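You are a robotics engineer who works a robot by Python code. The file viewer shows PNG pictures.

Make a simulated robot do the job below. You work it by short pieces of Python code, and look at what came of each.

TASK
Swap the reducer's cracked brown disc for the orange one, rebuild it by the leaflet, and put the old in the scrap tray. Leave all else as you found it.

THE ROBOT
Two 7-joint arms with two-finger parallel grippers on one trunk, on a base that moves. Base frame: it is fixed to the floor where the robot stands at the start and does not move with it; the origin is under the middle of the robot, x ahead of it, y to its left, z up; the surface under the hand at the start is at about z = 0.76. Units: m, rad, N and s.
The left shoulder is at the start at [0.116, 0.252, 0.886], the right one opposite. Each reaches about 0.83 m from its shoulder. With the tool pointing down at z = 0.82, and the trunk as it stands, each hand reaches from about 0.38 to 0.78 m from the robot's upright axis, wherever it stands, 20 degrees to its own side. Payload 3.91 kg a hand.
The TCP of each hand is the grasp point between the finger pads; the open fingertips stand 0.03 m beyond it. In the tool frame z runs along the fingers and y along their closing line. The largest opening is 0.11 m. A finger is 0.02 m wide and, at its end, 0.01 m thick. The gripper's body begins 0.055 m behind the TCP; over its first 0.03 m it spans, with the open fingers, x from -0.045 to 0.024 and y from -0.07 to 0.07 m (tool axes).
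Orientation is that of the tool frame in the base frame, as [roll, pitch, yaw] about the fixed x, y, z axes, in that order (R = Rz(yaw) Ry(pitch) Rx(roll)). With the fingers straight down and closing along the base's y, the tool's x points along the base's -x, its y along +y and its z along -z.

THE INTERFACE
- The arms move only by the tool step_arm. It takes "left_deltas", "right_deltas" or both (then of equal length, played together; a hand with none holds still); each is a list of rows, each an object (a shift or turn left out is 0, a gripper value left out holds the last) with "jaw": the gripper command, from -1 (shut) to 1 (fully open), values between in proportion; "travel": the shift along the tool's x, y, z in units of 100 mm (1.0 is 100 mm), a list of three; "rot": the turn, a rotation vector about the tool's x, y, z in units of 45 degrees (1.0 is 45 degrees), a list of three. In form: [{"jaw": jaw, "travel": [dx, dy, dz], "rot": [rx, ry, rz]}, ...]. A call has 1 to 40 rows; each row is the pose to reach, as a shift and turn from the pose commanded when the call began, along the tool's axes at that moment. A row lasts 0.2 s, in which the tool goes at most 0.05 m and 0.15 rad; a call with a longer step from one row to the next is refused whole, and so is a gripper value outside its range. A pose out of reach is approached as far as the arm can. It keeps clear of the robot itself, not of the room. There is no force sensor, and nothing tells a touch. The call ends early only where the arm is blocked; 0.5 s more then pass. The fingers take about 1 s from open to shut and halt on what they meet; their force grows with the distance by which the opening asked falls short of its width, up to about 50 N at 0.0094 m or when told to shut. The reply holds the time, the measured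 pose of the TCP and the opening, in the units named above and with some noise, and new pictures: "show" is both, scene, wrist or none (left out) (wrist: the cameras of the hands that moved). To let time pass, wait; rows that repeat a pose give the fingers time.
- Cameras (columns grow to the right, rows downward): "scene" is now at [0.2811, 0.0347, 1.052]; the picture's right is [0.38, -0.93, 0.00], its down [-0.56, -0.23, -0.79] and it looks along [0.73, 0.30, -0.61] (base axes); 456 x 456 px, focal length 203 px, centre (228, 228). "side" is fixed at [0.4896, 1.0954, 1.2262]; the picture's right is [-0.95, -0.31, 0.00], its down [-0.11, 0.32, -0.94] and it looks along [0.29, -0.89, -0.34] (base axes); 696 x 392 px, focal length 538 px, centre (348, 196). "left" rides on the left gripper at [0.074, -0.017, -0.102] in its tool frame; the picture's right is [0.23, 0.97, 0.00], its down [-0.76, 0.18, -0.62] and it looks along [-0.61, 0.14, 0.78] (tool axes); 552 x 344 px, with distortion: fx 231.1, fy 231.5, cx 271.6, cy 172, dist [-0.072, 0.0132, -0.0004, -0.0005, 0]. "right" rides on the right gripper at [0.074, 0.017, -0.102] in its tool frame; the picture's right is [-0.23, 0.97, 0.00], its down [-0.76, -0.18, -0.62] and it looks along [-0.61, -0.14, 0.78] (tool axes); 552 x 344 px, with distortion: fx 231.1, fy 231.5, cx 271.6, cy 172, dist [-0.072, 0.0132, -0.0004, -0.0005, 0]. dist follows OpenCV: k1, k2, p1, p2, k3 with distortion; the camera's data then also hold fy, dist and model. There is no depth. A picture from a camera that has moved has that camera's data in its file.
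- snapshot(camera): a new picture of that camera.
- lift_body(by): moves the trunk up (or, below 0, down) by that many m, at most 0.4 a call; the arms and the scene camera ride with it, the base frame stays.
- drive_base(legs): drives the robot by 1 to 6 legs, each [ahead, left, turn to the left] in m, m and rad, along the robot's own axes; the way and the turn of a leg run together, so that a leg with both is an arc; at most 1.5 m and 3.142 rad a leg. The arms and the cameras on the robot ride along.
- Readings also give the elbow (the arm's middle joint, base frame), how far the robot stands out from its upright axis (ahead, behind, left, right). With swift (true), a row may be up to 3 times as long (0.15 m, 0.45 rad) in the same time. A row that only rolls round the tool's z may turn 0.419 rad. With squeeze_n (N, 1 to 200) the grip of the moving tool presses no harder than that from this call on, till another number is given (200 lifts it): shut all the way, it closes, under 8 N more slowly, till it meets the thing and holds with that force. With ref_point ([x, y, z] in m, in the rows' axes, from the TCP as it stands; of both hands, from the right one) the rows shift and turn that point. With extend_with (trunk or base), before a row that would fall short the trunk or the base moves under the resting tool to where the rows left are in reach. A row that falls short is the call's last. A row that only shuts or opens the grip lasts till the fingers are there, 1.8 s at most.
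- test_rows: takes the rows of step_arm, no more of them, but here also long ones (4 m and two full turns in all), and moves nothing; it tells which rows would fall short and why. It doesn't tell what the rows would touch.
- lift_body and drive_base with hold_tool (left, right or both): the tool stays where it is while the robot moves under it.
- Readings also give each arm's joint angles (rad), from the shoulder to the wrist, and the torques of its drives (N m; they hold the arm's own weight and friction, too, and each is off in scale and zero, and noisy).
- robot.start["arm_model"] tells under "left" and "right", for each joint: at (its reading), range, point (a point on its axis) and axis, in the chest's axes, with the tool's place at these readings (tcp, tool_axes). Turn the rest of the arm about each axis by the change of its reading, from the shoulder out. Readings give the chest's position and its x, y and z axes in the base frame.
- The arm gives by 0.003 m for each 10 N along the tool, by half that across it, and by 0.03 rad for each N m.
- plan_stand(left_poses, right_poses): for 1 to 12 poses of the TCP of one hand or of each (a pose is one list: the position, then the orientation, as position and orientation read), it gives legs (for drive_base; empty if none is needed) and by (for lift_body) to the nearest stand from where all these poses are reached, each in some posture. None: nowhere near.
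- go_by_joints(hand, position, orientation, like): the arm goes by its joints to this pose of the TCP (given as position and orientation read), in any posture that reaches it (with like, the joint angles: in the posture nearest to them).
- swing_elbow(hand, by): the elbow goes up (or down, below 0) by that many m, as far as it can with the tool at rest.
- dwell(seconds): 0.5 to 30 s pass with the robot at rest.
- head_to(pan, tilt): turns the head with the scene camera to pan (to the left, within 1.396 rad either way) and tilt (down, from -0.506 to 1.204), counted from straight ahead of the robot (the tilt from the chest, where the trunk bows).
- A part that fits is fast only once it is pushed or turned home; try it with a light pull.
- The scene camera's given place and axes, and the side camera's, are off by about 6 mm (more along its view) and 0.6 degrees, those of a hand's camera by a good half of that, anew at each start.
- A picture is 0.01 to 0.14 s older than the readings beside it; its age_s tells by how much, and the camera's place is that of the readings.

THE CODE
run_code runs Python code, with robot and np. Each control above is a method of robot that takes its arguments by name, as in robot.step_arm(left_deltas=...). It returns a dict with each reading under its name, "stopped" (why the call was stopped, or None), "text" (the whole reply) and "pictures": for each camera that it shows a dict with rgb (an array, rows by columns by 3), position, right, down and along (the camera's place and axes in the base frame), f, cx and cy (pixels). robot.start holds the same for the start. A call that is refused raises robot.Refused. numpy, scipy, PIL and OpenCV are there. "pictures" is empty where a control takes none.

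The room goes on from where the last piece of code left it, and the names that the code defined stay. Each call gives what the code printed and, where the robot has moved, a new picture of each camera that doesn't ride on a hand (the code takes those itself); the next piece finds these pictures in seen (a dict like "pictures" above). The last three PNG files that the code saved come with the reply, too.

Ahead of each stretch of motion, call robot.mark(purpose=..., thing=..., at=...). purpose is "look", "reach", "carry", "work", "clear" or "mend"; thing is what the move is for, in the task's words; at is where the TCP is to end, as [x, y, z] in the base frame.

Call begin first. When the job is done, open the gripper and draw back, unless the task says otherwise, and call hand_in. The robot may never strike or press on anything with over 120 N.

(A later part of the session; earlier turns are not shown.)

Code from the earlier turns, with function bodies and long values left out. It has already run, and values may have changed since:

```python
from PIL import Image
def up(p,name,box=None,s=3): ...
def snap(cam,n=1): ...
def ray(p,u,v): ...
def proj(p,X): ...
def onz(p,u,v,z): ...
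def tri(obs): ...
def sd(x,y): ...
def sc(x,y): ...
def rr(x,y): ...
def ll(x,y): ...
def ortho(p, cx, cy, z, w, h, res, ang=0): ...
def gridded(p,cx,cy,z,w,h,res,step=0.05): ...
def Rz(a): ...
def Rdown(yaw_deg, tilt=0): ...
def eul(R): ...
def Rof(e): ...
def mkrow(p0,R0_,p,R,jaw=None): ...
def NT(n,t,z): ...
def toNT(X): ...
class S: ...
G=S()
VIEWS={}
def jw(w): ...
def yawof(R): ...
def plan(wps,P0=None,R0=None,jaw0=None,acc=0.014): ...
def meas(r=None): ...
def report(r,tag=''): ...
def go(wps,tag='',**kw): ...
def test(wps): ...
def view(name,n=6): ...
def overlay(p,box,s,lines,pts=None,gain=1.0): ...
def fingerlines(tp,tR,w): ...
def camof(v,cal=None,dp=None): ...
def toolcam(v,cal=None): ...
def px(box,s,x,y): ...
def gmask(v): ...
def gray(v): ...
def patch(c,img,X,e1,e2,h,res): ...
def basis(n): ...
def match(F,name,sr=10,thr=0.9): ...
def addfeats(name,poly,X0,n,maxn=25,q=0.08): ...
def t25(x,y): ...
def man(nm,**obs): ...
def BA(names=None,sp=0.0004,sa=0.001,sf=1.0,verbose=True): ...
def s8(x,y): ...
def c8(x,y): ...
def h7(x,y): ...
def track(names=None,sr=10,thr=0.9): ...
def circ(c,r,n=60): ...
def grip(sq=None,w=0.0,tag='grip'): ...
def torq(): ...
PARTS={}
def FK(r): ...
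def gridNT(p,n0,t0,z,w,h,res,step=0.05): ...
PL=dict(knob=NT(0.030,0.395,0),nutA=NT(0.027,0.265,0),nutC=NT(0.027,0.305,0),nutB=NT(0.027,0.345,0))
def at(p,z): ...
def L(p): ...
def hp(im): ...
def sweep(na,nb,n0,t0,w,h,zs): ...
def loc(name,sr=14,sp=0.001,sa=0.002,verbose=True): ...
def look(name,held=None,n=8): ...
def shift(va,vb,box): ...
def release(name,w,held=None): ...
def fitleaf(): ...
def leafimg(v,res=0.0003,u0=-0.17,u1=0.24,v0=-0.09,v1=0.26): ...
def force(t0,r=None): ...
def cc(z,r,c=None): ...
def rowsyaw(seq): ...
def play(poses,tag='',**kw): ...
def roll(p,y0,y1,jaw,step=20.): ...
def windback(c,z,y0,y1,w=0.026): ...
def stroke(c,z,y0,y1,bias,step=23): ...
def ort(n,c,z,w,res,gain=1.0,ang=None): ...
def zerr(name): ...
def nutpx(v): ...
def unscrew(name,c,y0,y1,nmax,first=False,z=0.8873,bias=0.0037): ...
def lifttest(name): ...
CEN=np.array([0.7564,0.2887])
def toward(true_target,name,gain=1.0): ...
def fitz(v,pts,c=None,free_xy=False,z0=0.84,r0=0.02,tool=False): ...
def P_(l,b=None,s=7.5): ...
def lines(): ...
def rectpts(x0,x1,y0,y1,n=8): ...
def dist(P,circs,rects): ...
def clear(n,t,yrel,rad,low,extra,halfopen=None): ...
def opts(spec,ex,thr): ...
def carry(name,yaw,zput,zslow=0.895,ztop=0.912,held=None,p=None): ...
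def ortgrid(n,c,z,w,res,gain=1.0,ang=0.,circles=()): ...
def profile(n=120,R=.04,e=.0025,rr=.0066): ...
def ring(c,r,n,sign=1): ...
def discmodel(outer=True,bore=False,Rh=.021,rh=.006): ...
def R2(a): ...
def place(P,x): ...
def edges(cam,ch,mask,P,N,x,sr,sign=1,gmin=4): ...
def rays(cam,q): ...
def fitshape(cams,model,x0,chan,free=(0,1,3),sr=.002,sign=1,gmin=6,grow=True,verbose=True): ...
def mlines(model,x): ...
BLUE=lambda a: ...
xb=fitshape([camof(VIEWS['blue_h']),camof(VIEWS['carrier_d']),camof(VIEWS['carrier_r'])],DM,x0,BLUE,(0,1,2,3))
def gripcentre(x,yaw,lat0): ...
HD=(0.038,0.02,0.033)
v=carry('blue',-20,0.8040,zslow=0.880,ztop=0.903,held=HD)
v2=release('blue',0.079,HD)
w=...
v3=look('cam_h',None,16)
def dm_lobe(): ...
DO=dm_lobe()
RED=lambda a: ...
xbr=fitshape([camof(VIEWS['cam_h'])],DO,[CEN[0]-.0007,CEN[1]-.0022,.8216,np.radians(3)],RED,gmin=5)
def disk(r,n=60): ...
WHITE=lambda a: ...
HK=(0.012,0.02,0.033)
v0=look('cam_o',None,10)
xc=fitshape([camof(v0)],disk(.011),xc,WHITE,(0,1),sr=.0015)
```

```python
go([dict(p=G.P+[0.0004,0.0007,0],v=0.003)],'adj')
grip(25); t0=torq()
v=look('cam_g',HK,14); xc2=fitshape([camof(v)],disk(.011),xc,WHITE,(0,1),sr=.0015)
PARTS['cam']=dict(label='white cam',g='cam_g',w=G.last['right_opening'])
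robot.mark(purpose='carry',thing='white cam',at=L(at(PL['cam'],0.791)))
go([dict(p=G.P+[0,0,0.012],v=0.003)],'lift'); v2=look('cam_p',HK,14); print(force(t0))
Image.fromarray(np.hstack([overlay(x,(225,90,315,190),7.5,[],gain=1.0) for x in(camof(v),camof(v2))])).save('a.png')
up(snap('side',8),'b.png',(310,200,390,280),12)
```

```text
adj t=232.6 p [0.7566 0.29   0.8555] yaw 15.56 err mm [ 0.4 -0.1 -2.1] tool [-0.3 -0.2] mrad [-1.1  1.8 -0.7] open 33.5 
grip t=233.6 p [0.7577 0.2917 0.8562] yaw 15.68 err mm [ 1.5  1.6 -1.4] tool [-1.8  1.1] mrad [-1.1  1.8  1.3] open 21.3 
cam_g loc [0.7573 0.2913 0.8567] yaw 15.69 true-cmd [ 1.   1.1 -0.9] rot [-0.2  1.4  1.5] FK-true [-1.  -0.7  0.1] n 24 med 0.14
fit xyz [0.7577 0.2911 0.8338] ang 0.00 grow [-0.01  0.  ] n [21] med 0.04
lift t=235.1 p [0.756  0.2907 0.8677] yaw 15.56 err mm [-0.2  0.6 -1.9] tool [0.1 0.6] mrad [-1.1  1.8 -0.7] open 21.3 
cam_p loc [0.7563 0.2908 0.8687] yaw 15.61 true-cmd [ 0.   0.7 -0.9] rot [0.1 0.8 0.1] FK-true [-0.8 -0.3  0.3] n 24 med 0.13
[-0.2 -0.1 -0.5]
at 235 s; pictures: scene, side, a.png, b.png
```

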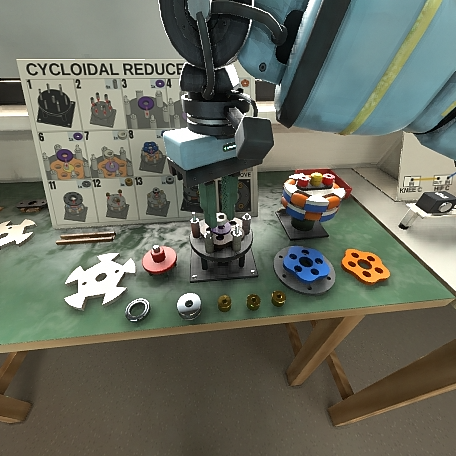

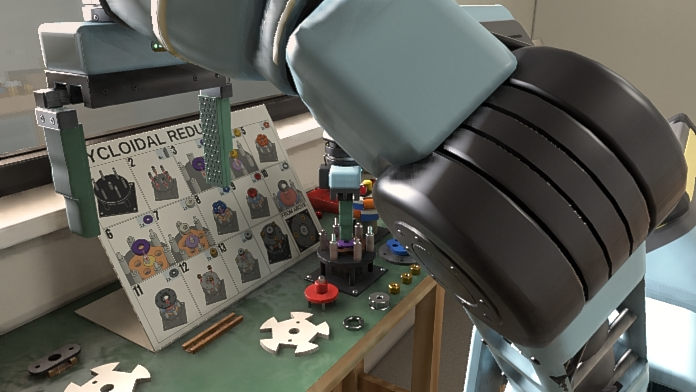

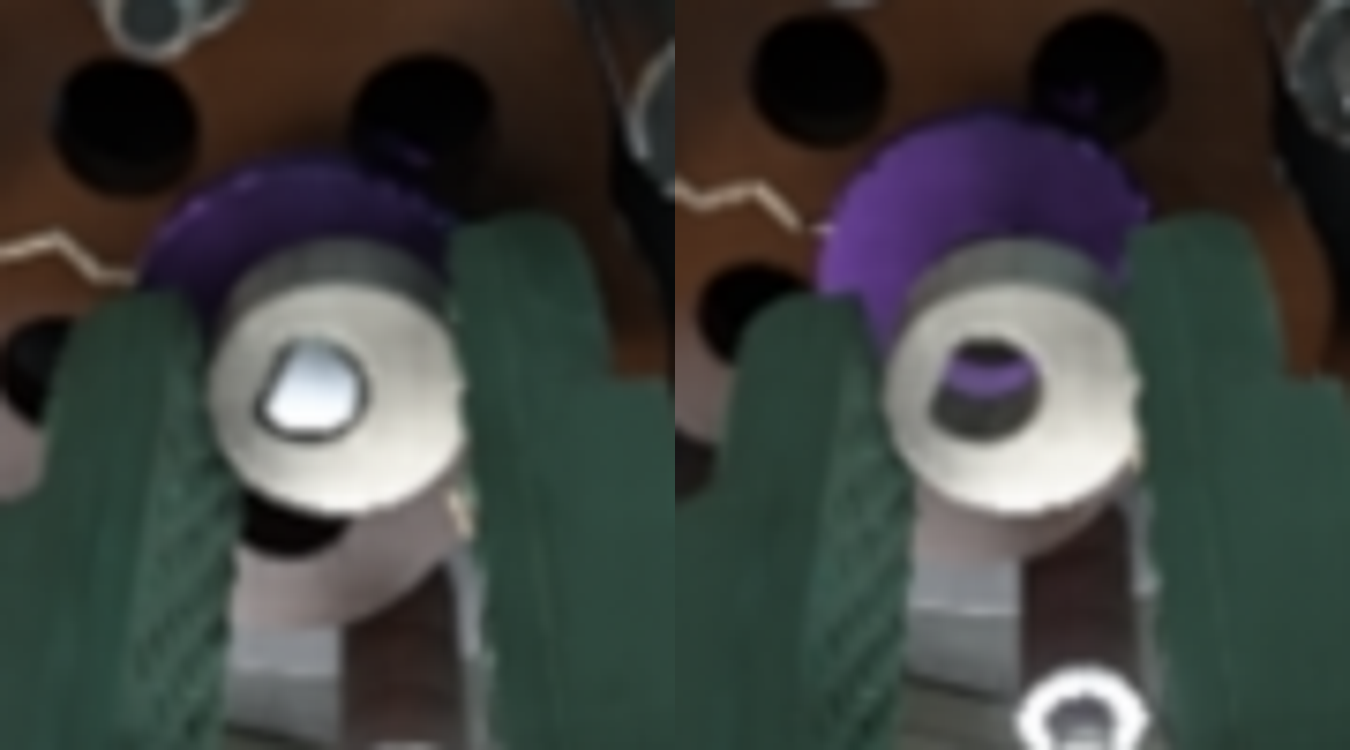

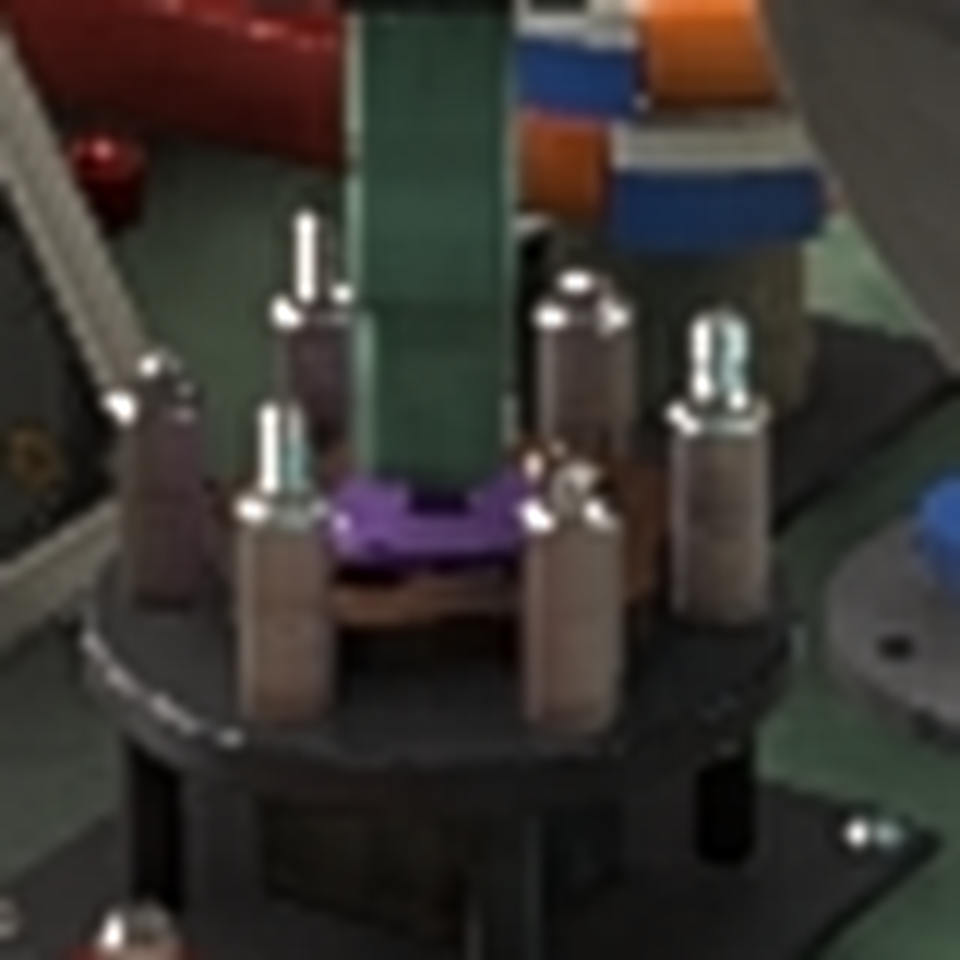

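```python
PL['cam']=NT(0.033,0.036,0);PL['spacer']=NT(0.125,0.035,0)
print(robot.test_rows(right_deltas=[mkrow(G.P,G.R,p,Rdown(y)) for p,y in((at(CEN,.903),15.6),(at(PL['cam'],.903),-24),(at(PL['cam'],.79),-24),(at(PL['spacer'],.9),-39),(at(PL['spacer'],.79),-39))])['text'])
v=carry('cam',-24,0.7905,zslow=0.872,ztop=0.903,held=HK)
v2=release('cam',0.033,HK); print(shift(VIEWS['cam_p'],v,(255,125,285,158)),shift(v,v2,(255,125,285,158)))
robot.mark(purpose='reach',thing='purple spacer',at=L(at(CEN,0.8525)))
w=[dict(p=at(G.P,0.815),v=0.02),dict(p=at(G.P,0.903),r=0.02),dict(p=at(CEN,0.903),yaw=15.6,w=0.040,r=0.008),dict(p=at(CEN,0.868),v=0.015)]
go(w,'over spacer')
v3=look('sp_h',None,16)
up(v2,'a.png',None,2.5)
Image.fromarray(overlay(camof(v3),(200,55,340,195),8,[cc(.8256,.0155),cc(.8216,.0155),cc(.8335,.004)],gain=1.3)).save('b.png')
```

```text
every row is in reach
cam down t=239.1 p [0.594  0.0181 0.7906] yaw -23.75 err mm [0.3 2.2 0.1] tool [0.6 2.1] mrad [-4.6  0.9  4.3] open 21.3 
few features 2
cam_d loc [0.594  0.0181 0.7906] yaw -23.75 true-cmd [0.3 2.2 0.1] rot [-4.6  0.9  4.3] FK-true [-1.5 -1.3  0.5] n 2 med -1.00
[11.14 -2.2   6.63  1.23  0.11  0.3   0.12]
release t=239.7 p [0.593  0.0164 0.7899] yaw -23.75 err mm [-0.7  0.5 -0.6] tool [0.9 0.1] mrad [-2.8  0.1  4.3] open 32.8 
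few features 2
cam_r loc [0.593  0.0164 0.7899] yaw -23.75 true-cmd [-0.7  0.5 -0.6] rot [-2.8  0.1  4.3] FK-true [-0.5  0.8  0.8] n 2 med -1.00
(0.25, -0.125, 0.93) (0.0, 0.5, 0.99)
over spacer t=243.1 p [0.7562 0.285  0.8665] yaw 15.39 err mm [-0.2 -3.7 -1.5] tool [ 1.2 -3.5] mrad [ 3.7 -0.  -3.7] open 40.3 
sp_h loc [0.7574 0.287  0.8673] yaw 15.42 true-cmd [ 1.  -1.7 -0.7] rot [ 2.7 -1.3 -3.1] FK-true [ 0.  -0.3  0.5] n 26 med 0.11
at 243 s; pictures: scene, side, a.png, b.png
```

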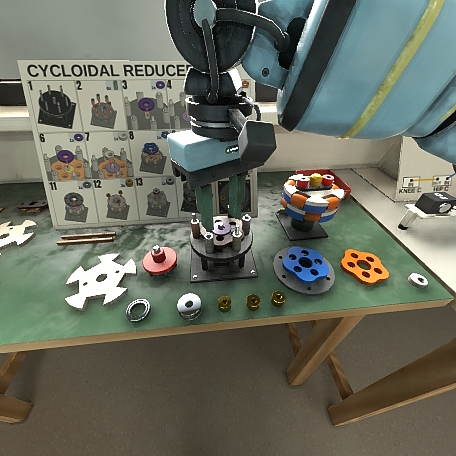

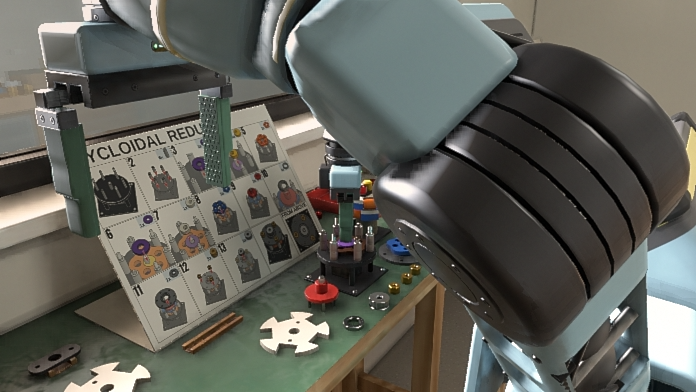

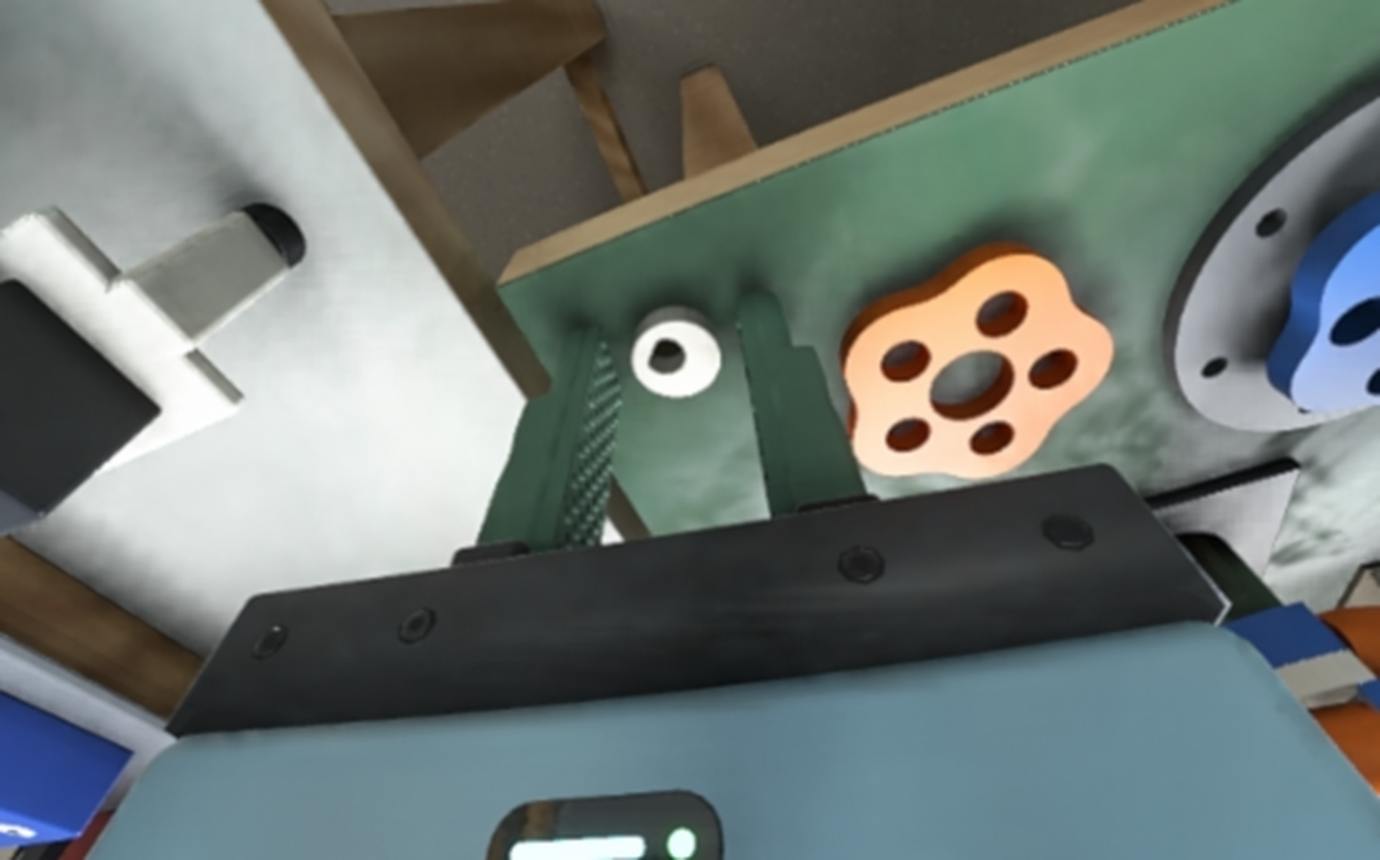

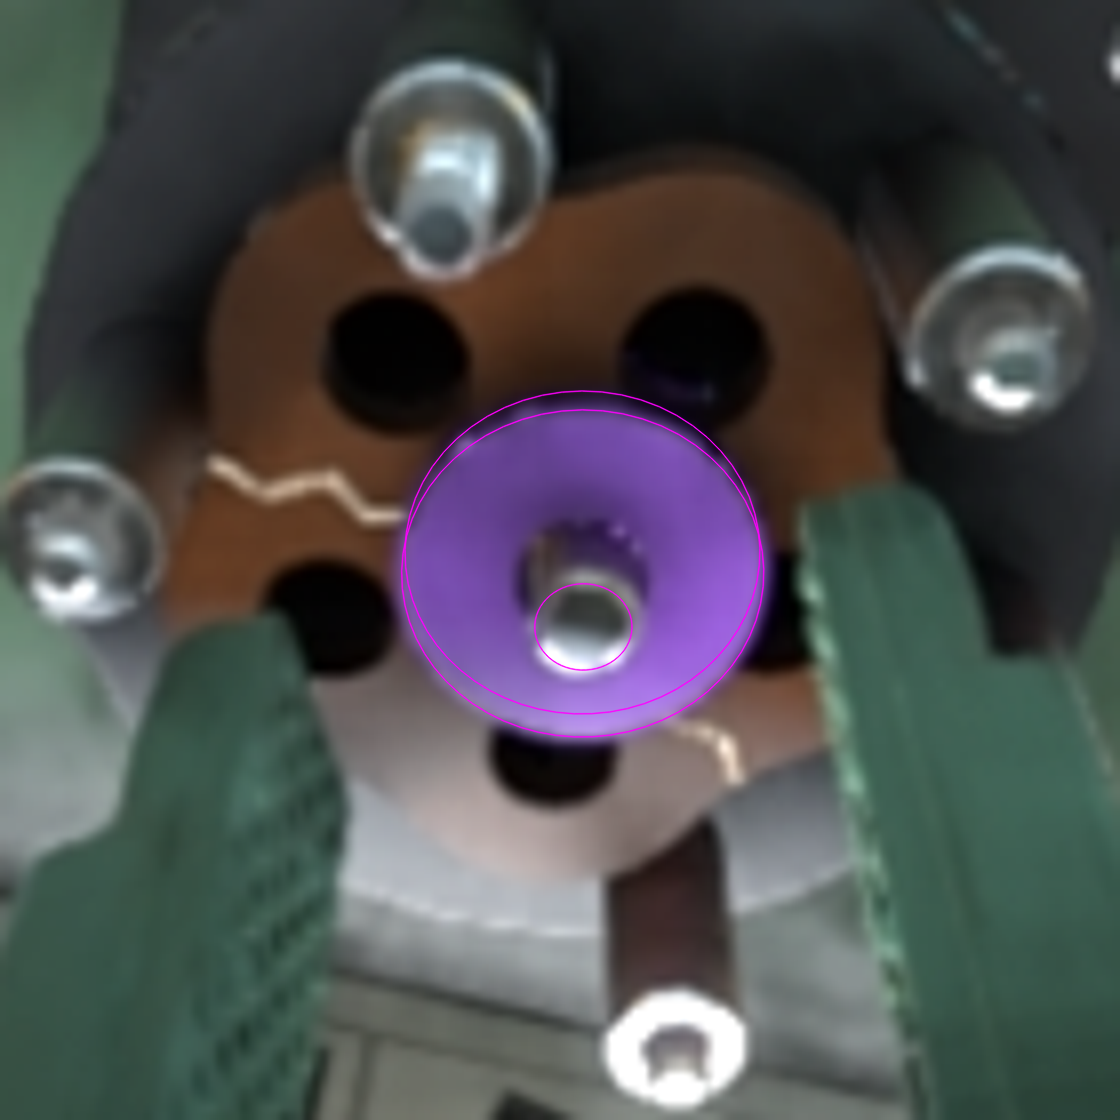

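```python
HS=(0.017,0.024,0.033)
PURP=lambda a:2*(a[...,2]-0.6*a[...,1])
xs=fitshape([camof(VIEWS['sp_h'])],disk(.016),[CEN[0],CEN[1],.8258,0],PURP,(0,1),sr=.0015,gmin=4)
xbr=fitshape([camof(VIEWS[n]) for n in('sp_h','cam_h')],DO,xbr,RED,gmin=5)
go([dict(p=toward([0.7565,0.2888,0.8521],'sp_h'),v=0.006)],'down')
v0=look('sp_o',None,8);t0=torq()
up(snap('side',8),'b.png',(310,200,390,280),12)
up(v0,'a.png',(200,70,340,190),8)
```

```text
fit xyz [0.7563 0.2885 0.8258] ang 0.00 grow [-0.21  0.  ] n [52] med 0.09
fit xyz [0.7557 0.2858 0.8216] ang 3.45 grow [-0.09 -0.3 ] n [134, 147] med 0.20
down t=244.0 p [0.756  0.2896 0.8523] yaw 15.39 err mm [ 0.5 -0.9 -0.5] tool [-0.2 -1. ] mrad [ 1.8 -0.5 -3.7] open 40.3 
sp_o loc [0.7562 0.2893 0.8524] yaw 15.38 true-cmd [ 0.7 -1.1 -0.4] rot [ 1.6 -1.3 -3.8] FK-true [ 0.3 -0.5 -0.1] n 24 med 0.09
at 244 s; pictures: scene, side, b.png, a.png
```

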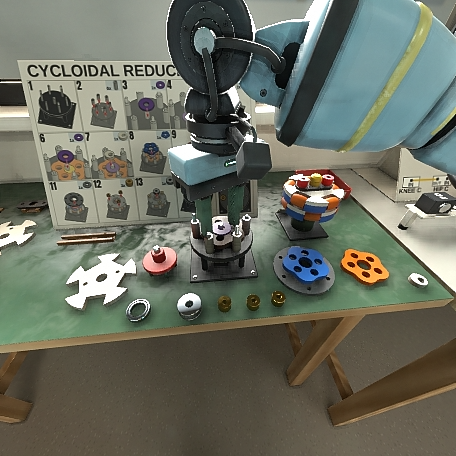

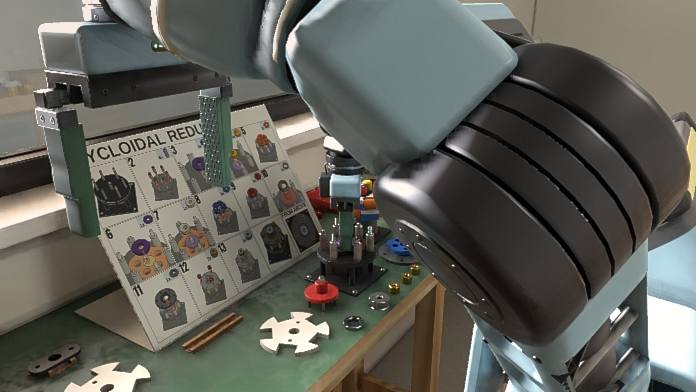

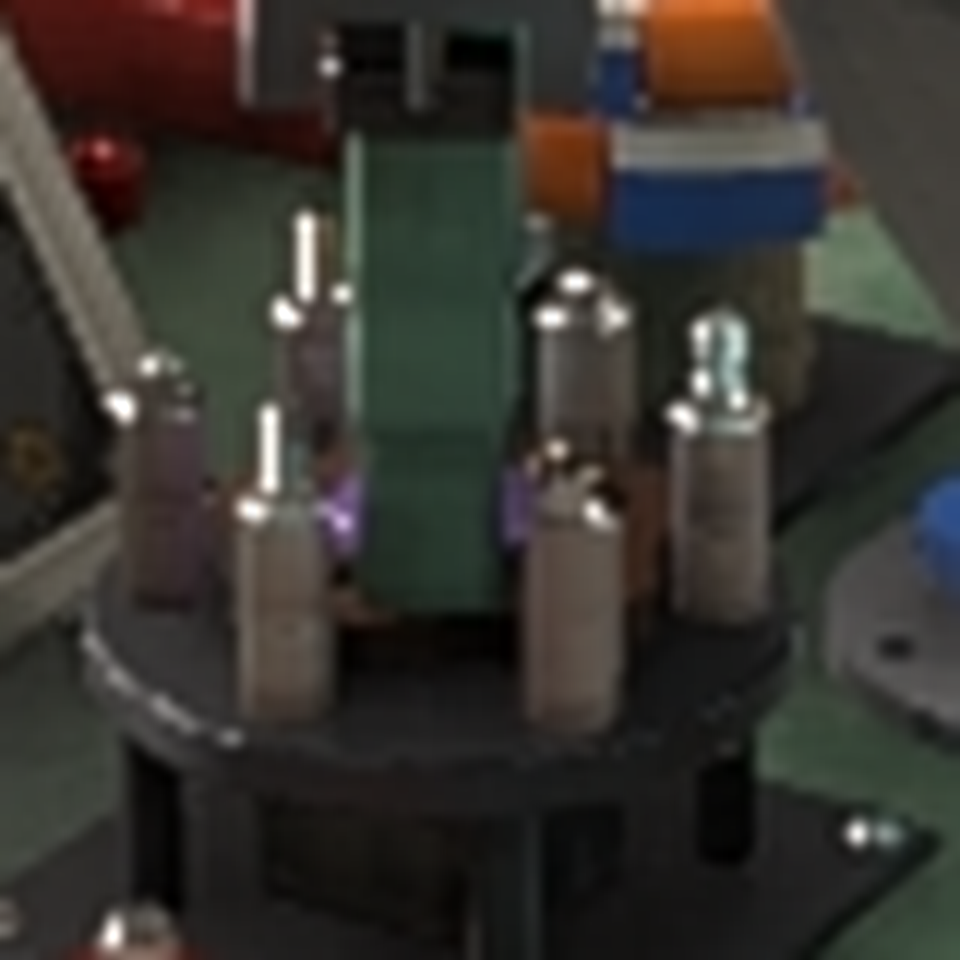

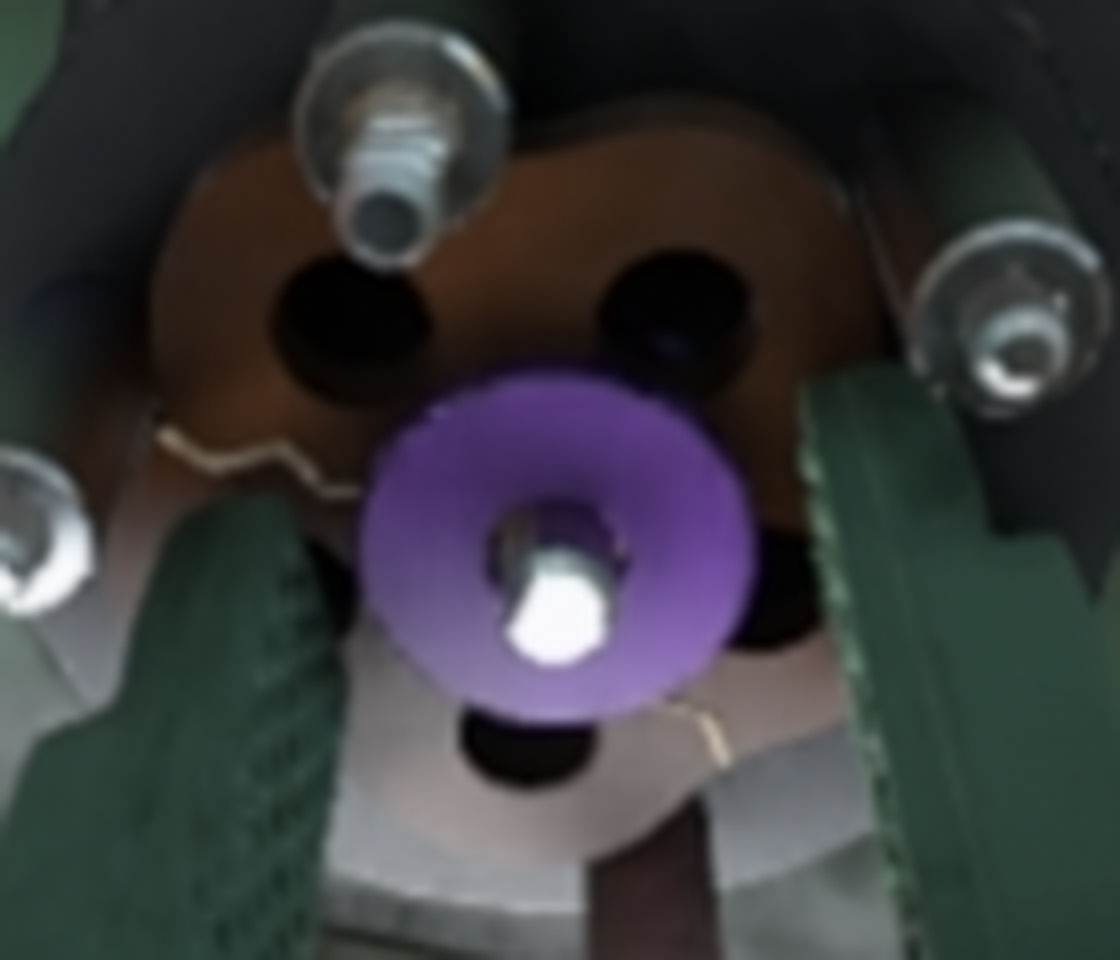

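```python
go([dict(p=G.P+[0.0001,-0.0005,-0.0005],v=0.003)],'adj')
grip(18); t0=torq()
v=look('sp_g',HS,14)
PARTS['spacer']=dict(label='purple spacer',g='sp_g',w=G.last['right_opening'])
robot.mark(purpose='carry',thing='purple spacer',at=L(at(PL['spacer'],0.790)))
go([dict(p=G.P+[0,0,0.016],v=0.004)],'lift'); v2=look('sp_p',HS,14); print(force(t0))
Image.fromarray(np.hstack([overlay(x,(225,85,315,190),7.5,[],gain=1.2) for x in(camof(v),camof(v2))])).save('a.png')
up(snap('side',8),'b.png',(310,200,390,280),12)
```

```text
adj t=244.3 p [0.756  0.2897 0.8525] yaw 15.39 err mm [ 0.4 -0.3  0.2] tool [-0.3 -0.4] mrad [ 4.  -1.  -3.7] open 40.3 
grip t=245.6 p [0.756  0.2896 0.852 ] yaw 15.39 err mm [ 0.4 -0.4 -0.3] tool [-0.3 -0.5] mrad [ 4.  -1.  -3.7] open 31.1 
sp_g loc [0.7562 0.2891 0.852 ] yaw 15.37 true-cmd [ 0.5 -0.8 -0.4] rot [ 2.9 -1.4 -4.1] FK-true [ 0.2 -0.3  0.4] n 24 med 0.10
lift t=247.1 p [0.7546 0.2908 0.8665] yaw 15.39 err mm [-1.   0.8 -1.8] tool [0.8 1.1] mrad [ 4.  -1.  -3.7] open 31.1 
sp_p loc [0.7547 0.2911 0.8674] yaw 15.47 true-cmd [-0.9  1.2 -0.9] rot [ 3.4 -1.9 -2.3] FK-true [ 0.4 -0.8  0.6] n 26 med 0.10
[ 0.2 -0.5 -0.7]
at 247 s; pictures: scene, side, a.png, b.png
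```

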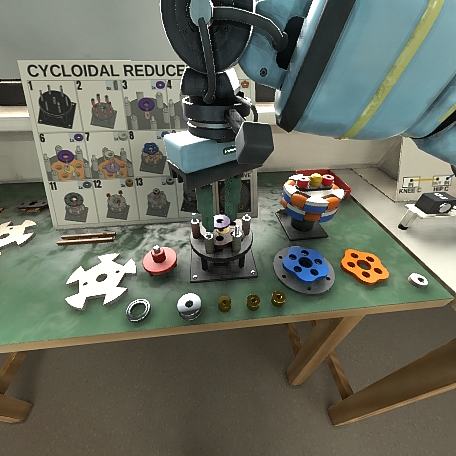

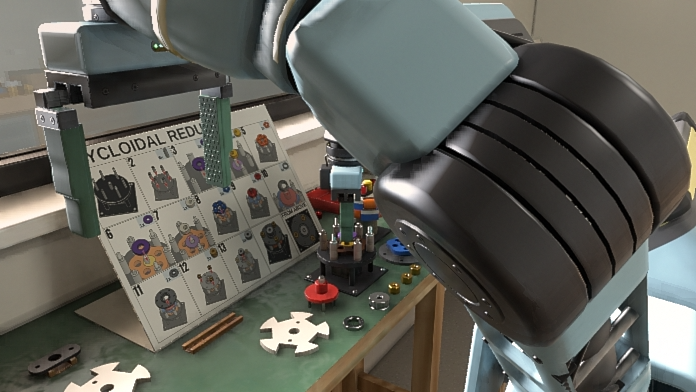

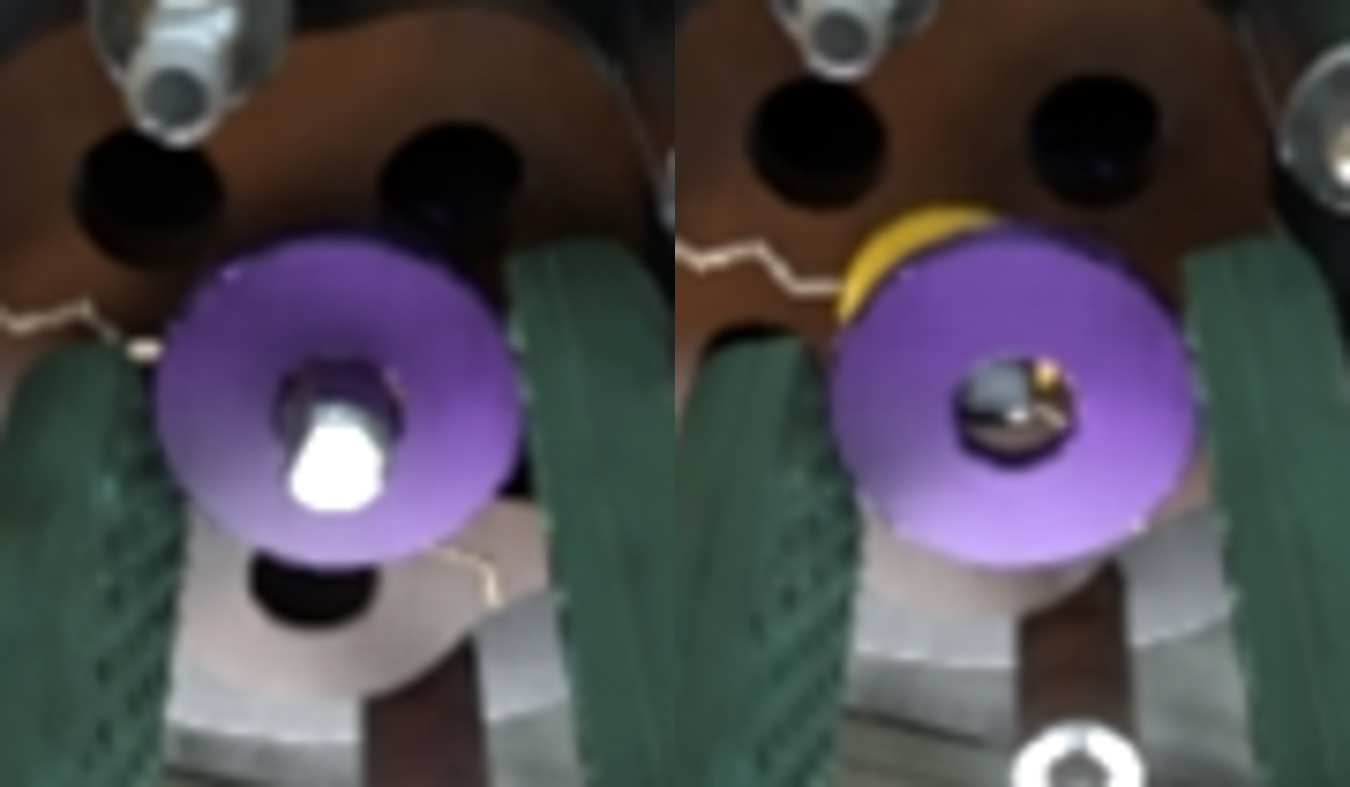

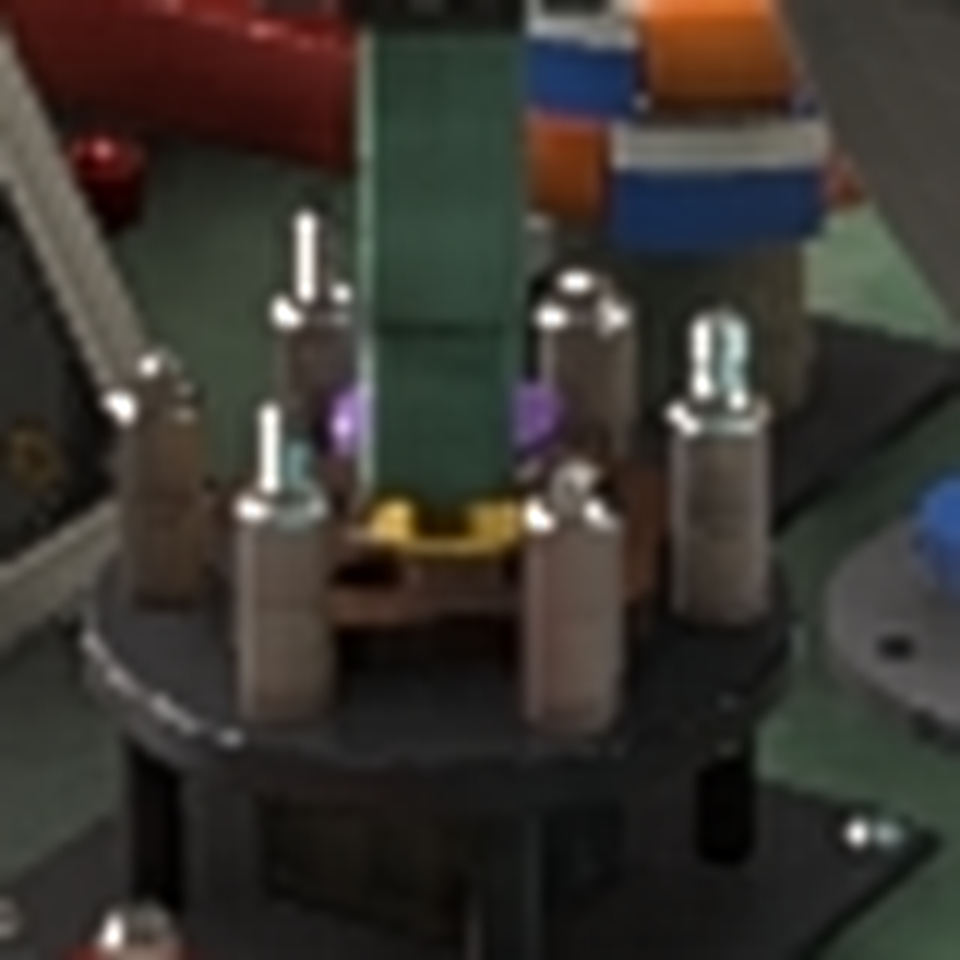

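```python
PL['spacer']=NT(0.120,0.034,0)
print(clear(.120,.034,-25,.016,True,[(.033,.036,.011)]))
v=carry('spacer',-39,0.7900,zslow=0.870,ztop=0.914,held=HS)
v2=release('spacer',0.041,HS); print(shift(VIEWS['sp_p'],v,(255,125,285,158)),shift(v,v2,(255,115,285,162)))
gR,wR=gripcentre(xbr+[0,0,0,np.radians(36)],17.5,CEN);print(gR,wR)
robot.mark(purpose='reach',thing='brown disc',at=L(at(gR,0.8445)))
w=[dict(p=at(G.P,0.815),v=0.02),dict(p=at(G.P,0.914),r=0.012),dict(p=at(gR,0.914),yaw=17.5,w=0.078,r=0.01),dict(p=at(gR,0.878),v=0.015)]
go(w,'over brown',squeeze_n=50)
v3=look('br_h',None,16)
up(v2,'a.png',None,2.5)
YEL=lambda a:a[...,1]-a[...,2]
xbr=fitshape([camof(v3)],DO,xbr,RED,gmin=5)
xy=fitshape([camof(v3)],disk(.011),[xbr[0],xbr[1],.8218,0],YEL,(0,1),sr=.0015);print((xy[:2]-CEN)*1000)
Image.fromarray(overlay(camof(v3),(195,45,345,195),8,mlines(DO,xbr)+[cc(.8218,.011,xy)],gain=1.3)).save('b.png')
```

```text
[15.  23.  20.2]
spacer down t=251.3 p [ 0.6785 -0.0065  0.79  ] yaw -38.94 err mm [0.8 0.5 0. ] tool [-0.3  0.9] mrad [-2.5 -0.6  1.1] open 31.1 
few features 0
spacer_d loc [ 0.6785 -0.0065  0.79  ] yaw -38.94 true-cmd [0.8 0.5 0. ] rot [-2.5 -0.6  1.1] FK-true [-0.8  0.3 -0.5] n 0 med -1.00
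[15.41 -3.43  7.69  0.61  0.02  0.48  0.05]
release t=251.8 p [ 0.6782 -0.0068  0.7899] yaw -38.94 err mm [ 0.5  0.2 -0.1] tool [-0.3  0.5] mrad [-0.8 -1.9  1.1] open 41.0 
few features 0
spacer_r loc [ 0.6782 -0.0068  0.7899] yaw -38.94 true-cmd [ 0.5  0.2 -0.1] rot [-0.8 -1.9  1.1] FK-true [-1.1 -0.1 -0.3] n 0 med -1.00
(1.125, -0.25, 0.71) (0.625, 0.0, 0.98)
[0.7576 0.2849] 0.0688272039176486
over brown t=255.3 p [0.7565 0.2859 0.8777] yaw 17.17 err mm [-1.1  1.  -0.3] tool [0.7 1.2] mrad [-1.5  2.7 -5.8] open 77.2 
br_h loc [0.7568 0.285  0.8774] yaw 17.18 true-cmd [-0.8  0.1 -0.6] rot [-1.2  1.9 -5.6] FK-true [-0.5  0.1 -0.2] n 24 med 0.12
fit xyz [0.7556 0.2865 0.8216] ang 3.34 grow [-0.09 -0.04] n [208] med 0.13
fit xyz [0.7557 0.2862 0.8218] ang 0.00 grow [0.08 0.  ] n [52] med 0.10
[-0.6556 -2.5503]
at 255 s; pictures: scene, side, a.png, b.png
```

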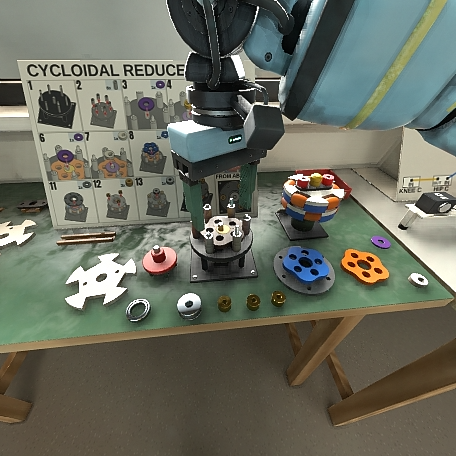

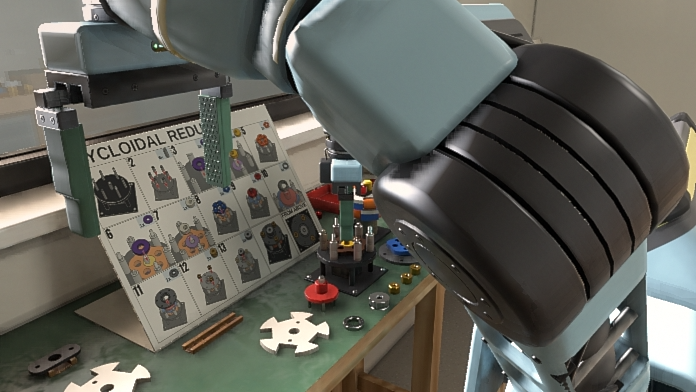

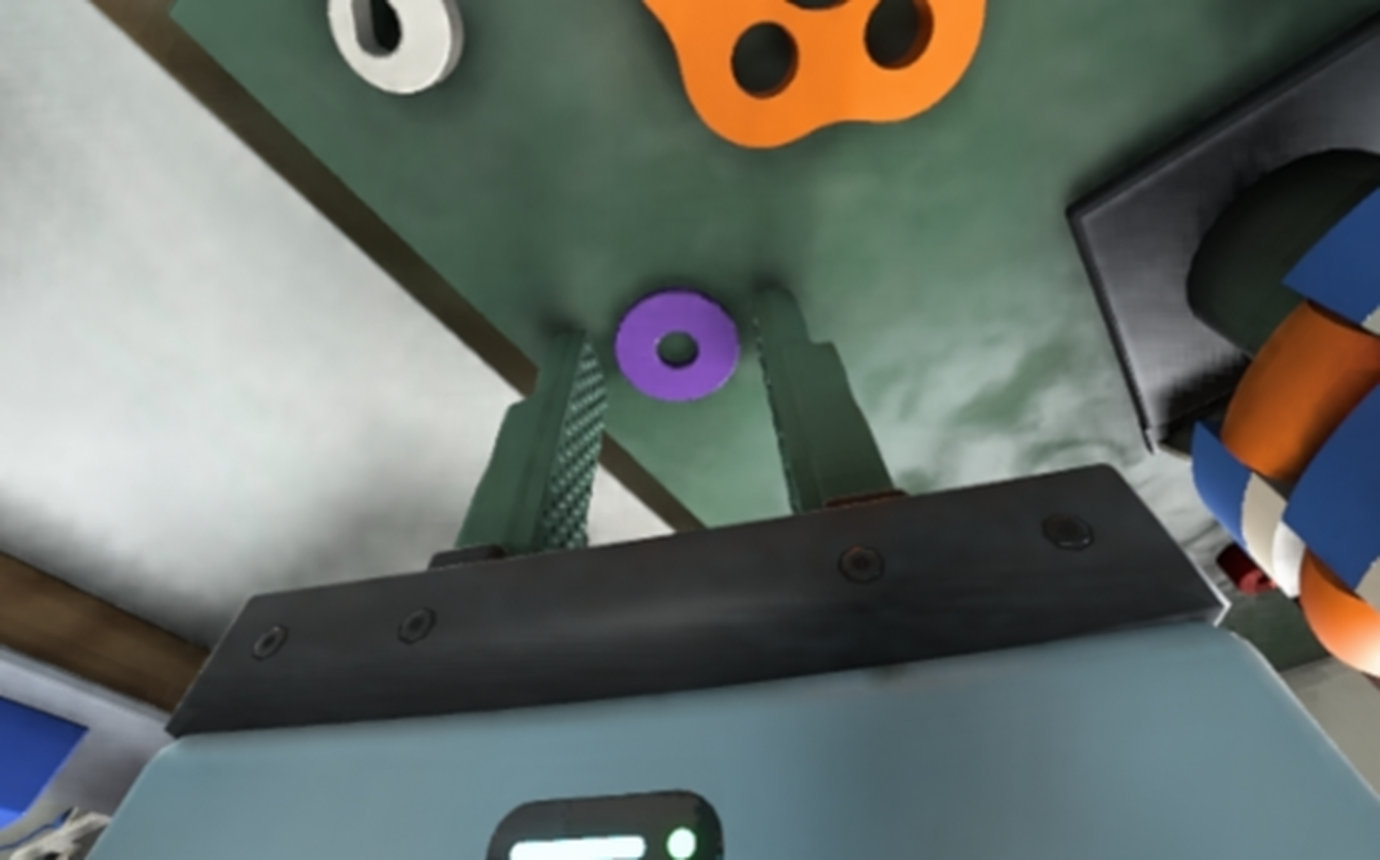

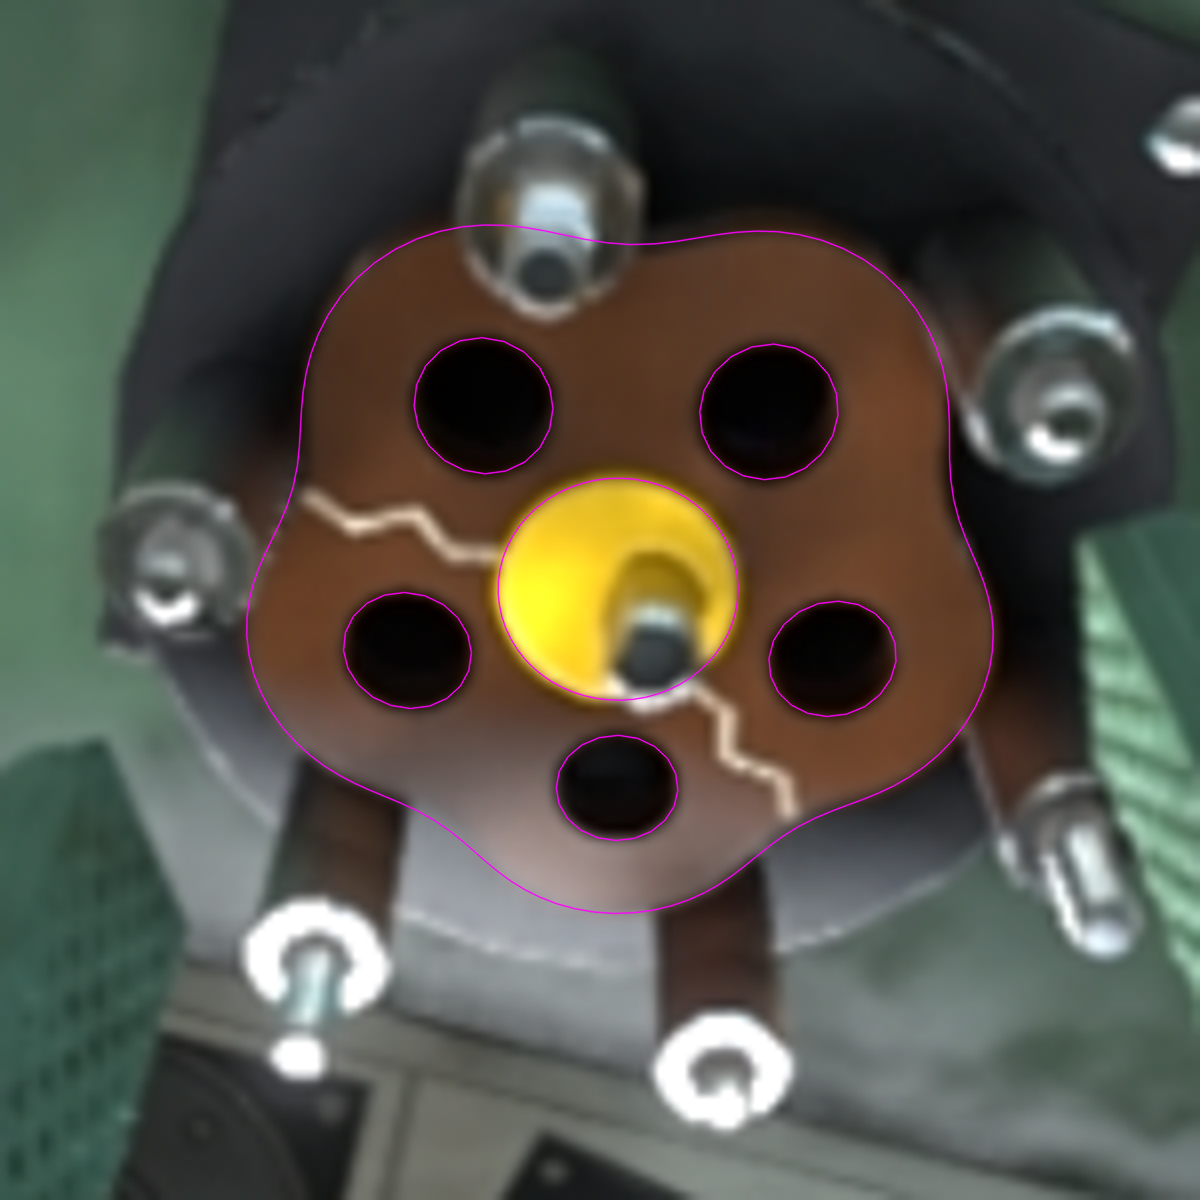

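```python
XO=np.array([0.75575,0.28615,0.8216,np.radians(3.4)])
go([dict(p=toward([0.7575,0.2853,0.8448],'br_h'),v=0.007)],'down')
v0=look('br_o',None,8)
print(np.round((camof(v0)['tp2']-[0.7575,0.2853,0.8448])*1000,1))
up(snap('side',8),'b.png',(310,200,390,280),12)
up(v0,'a.png',(150,40,400,220),5.5)
```

```text
down t=256.7 p [0.7565 0.2846 0.8456] yaw 17.17 err mm [-1.8 -0.6  0.2] tool [ 1.9 -0. ] mrad [-1.5  2.7 -5.8] open 77.2 
br_o loc [0.7566 0.2855 0.8453] yaw 17.16 true-cmd [-1.7  0.3 -0.2] rot [-1.3  1.6 -6. ] FK-true [ 0.1 -0.2 -0.5] n 20 med 0.13
[-0.9  0.2  0.5]
at 257 s; pictures: scene, side, b.png, a.png
```

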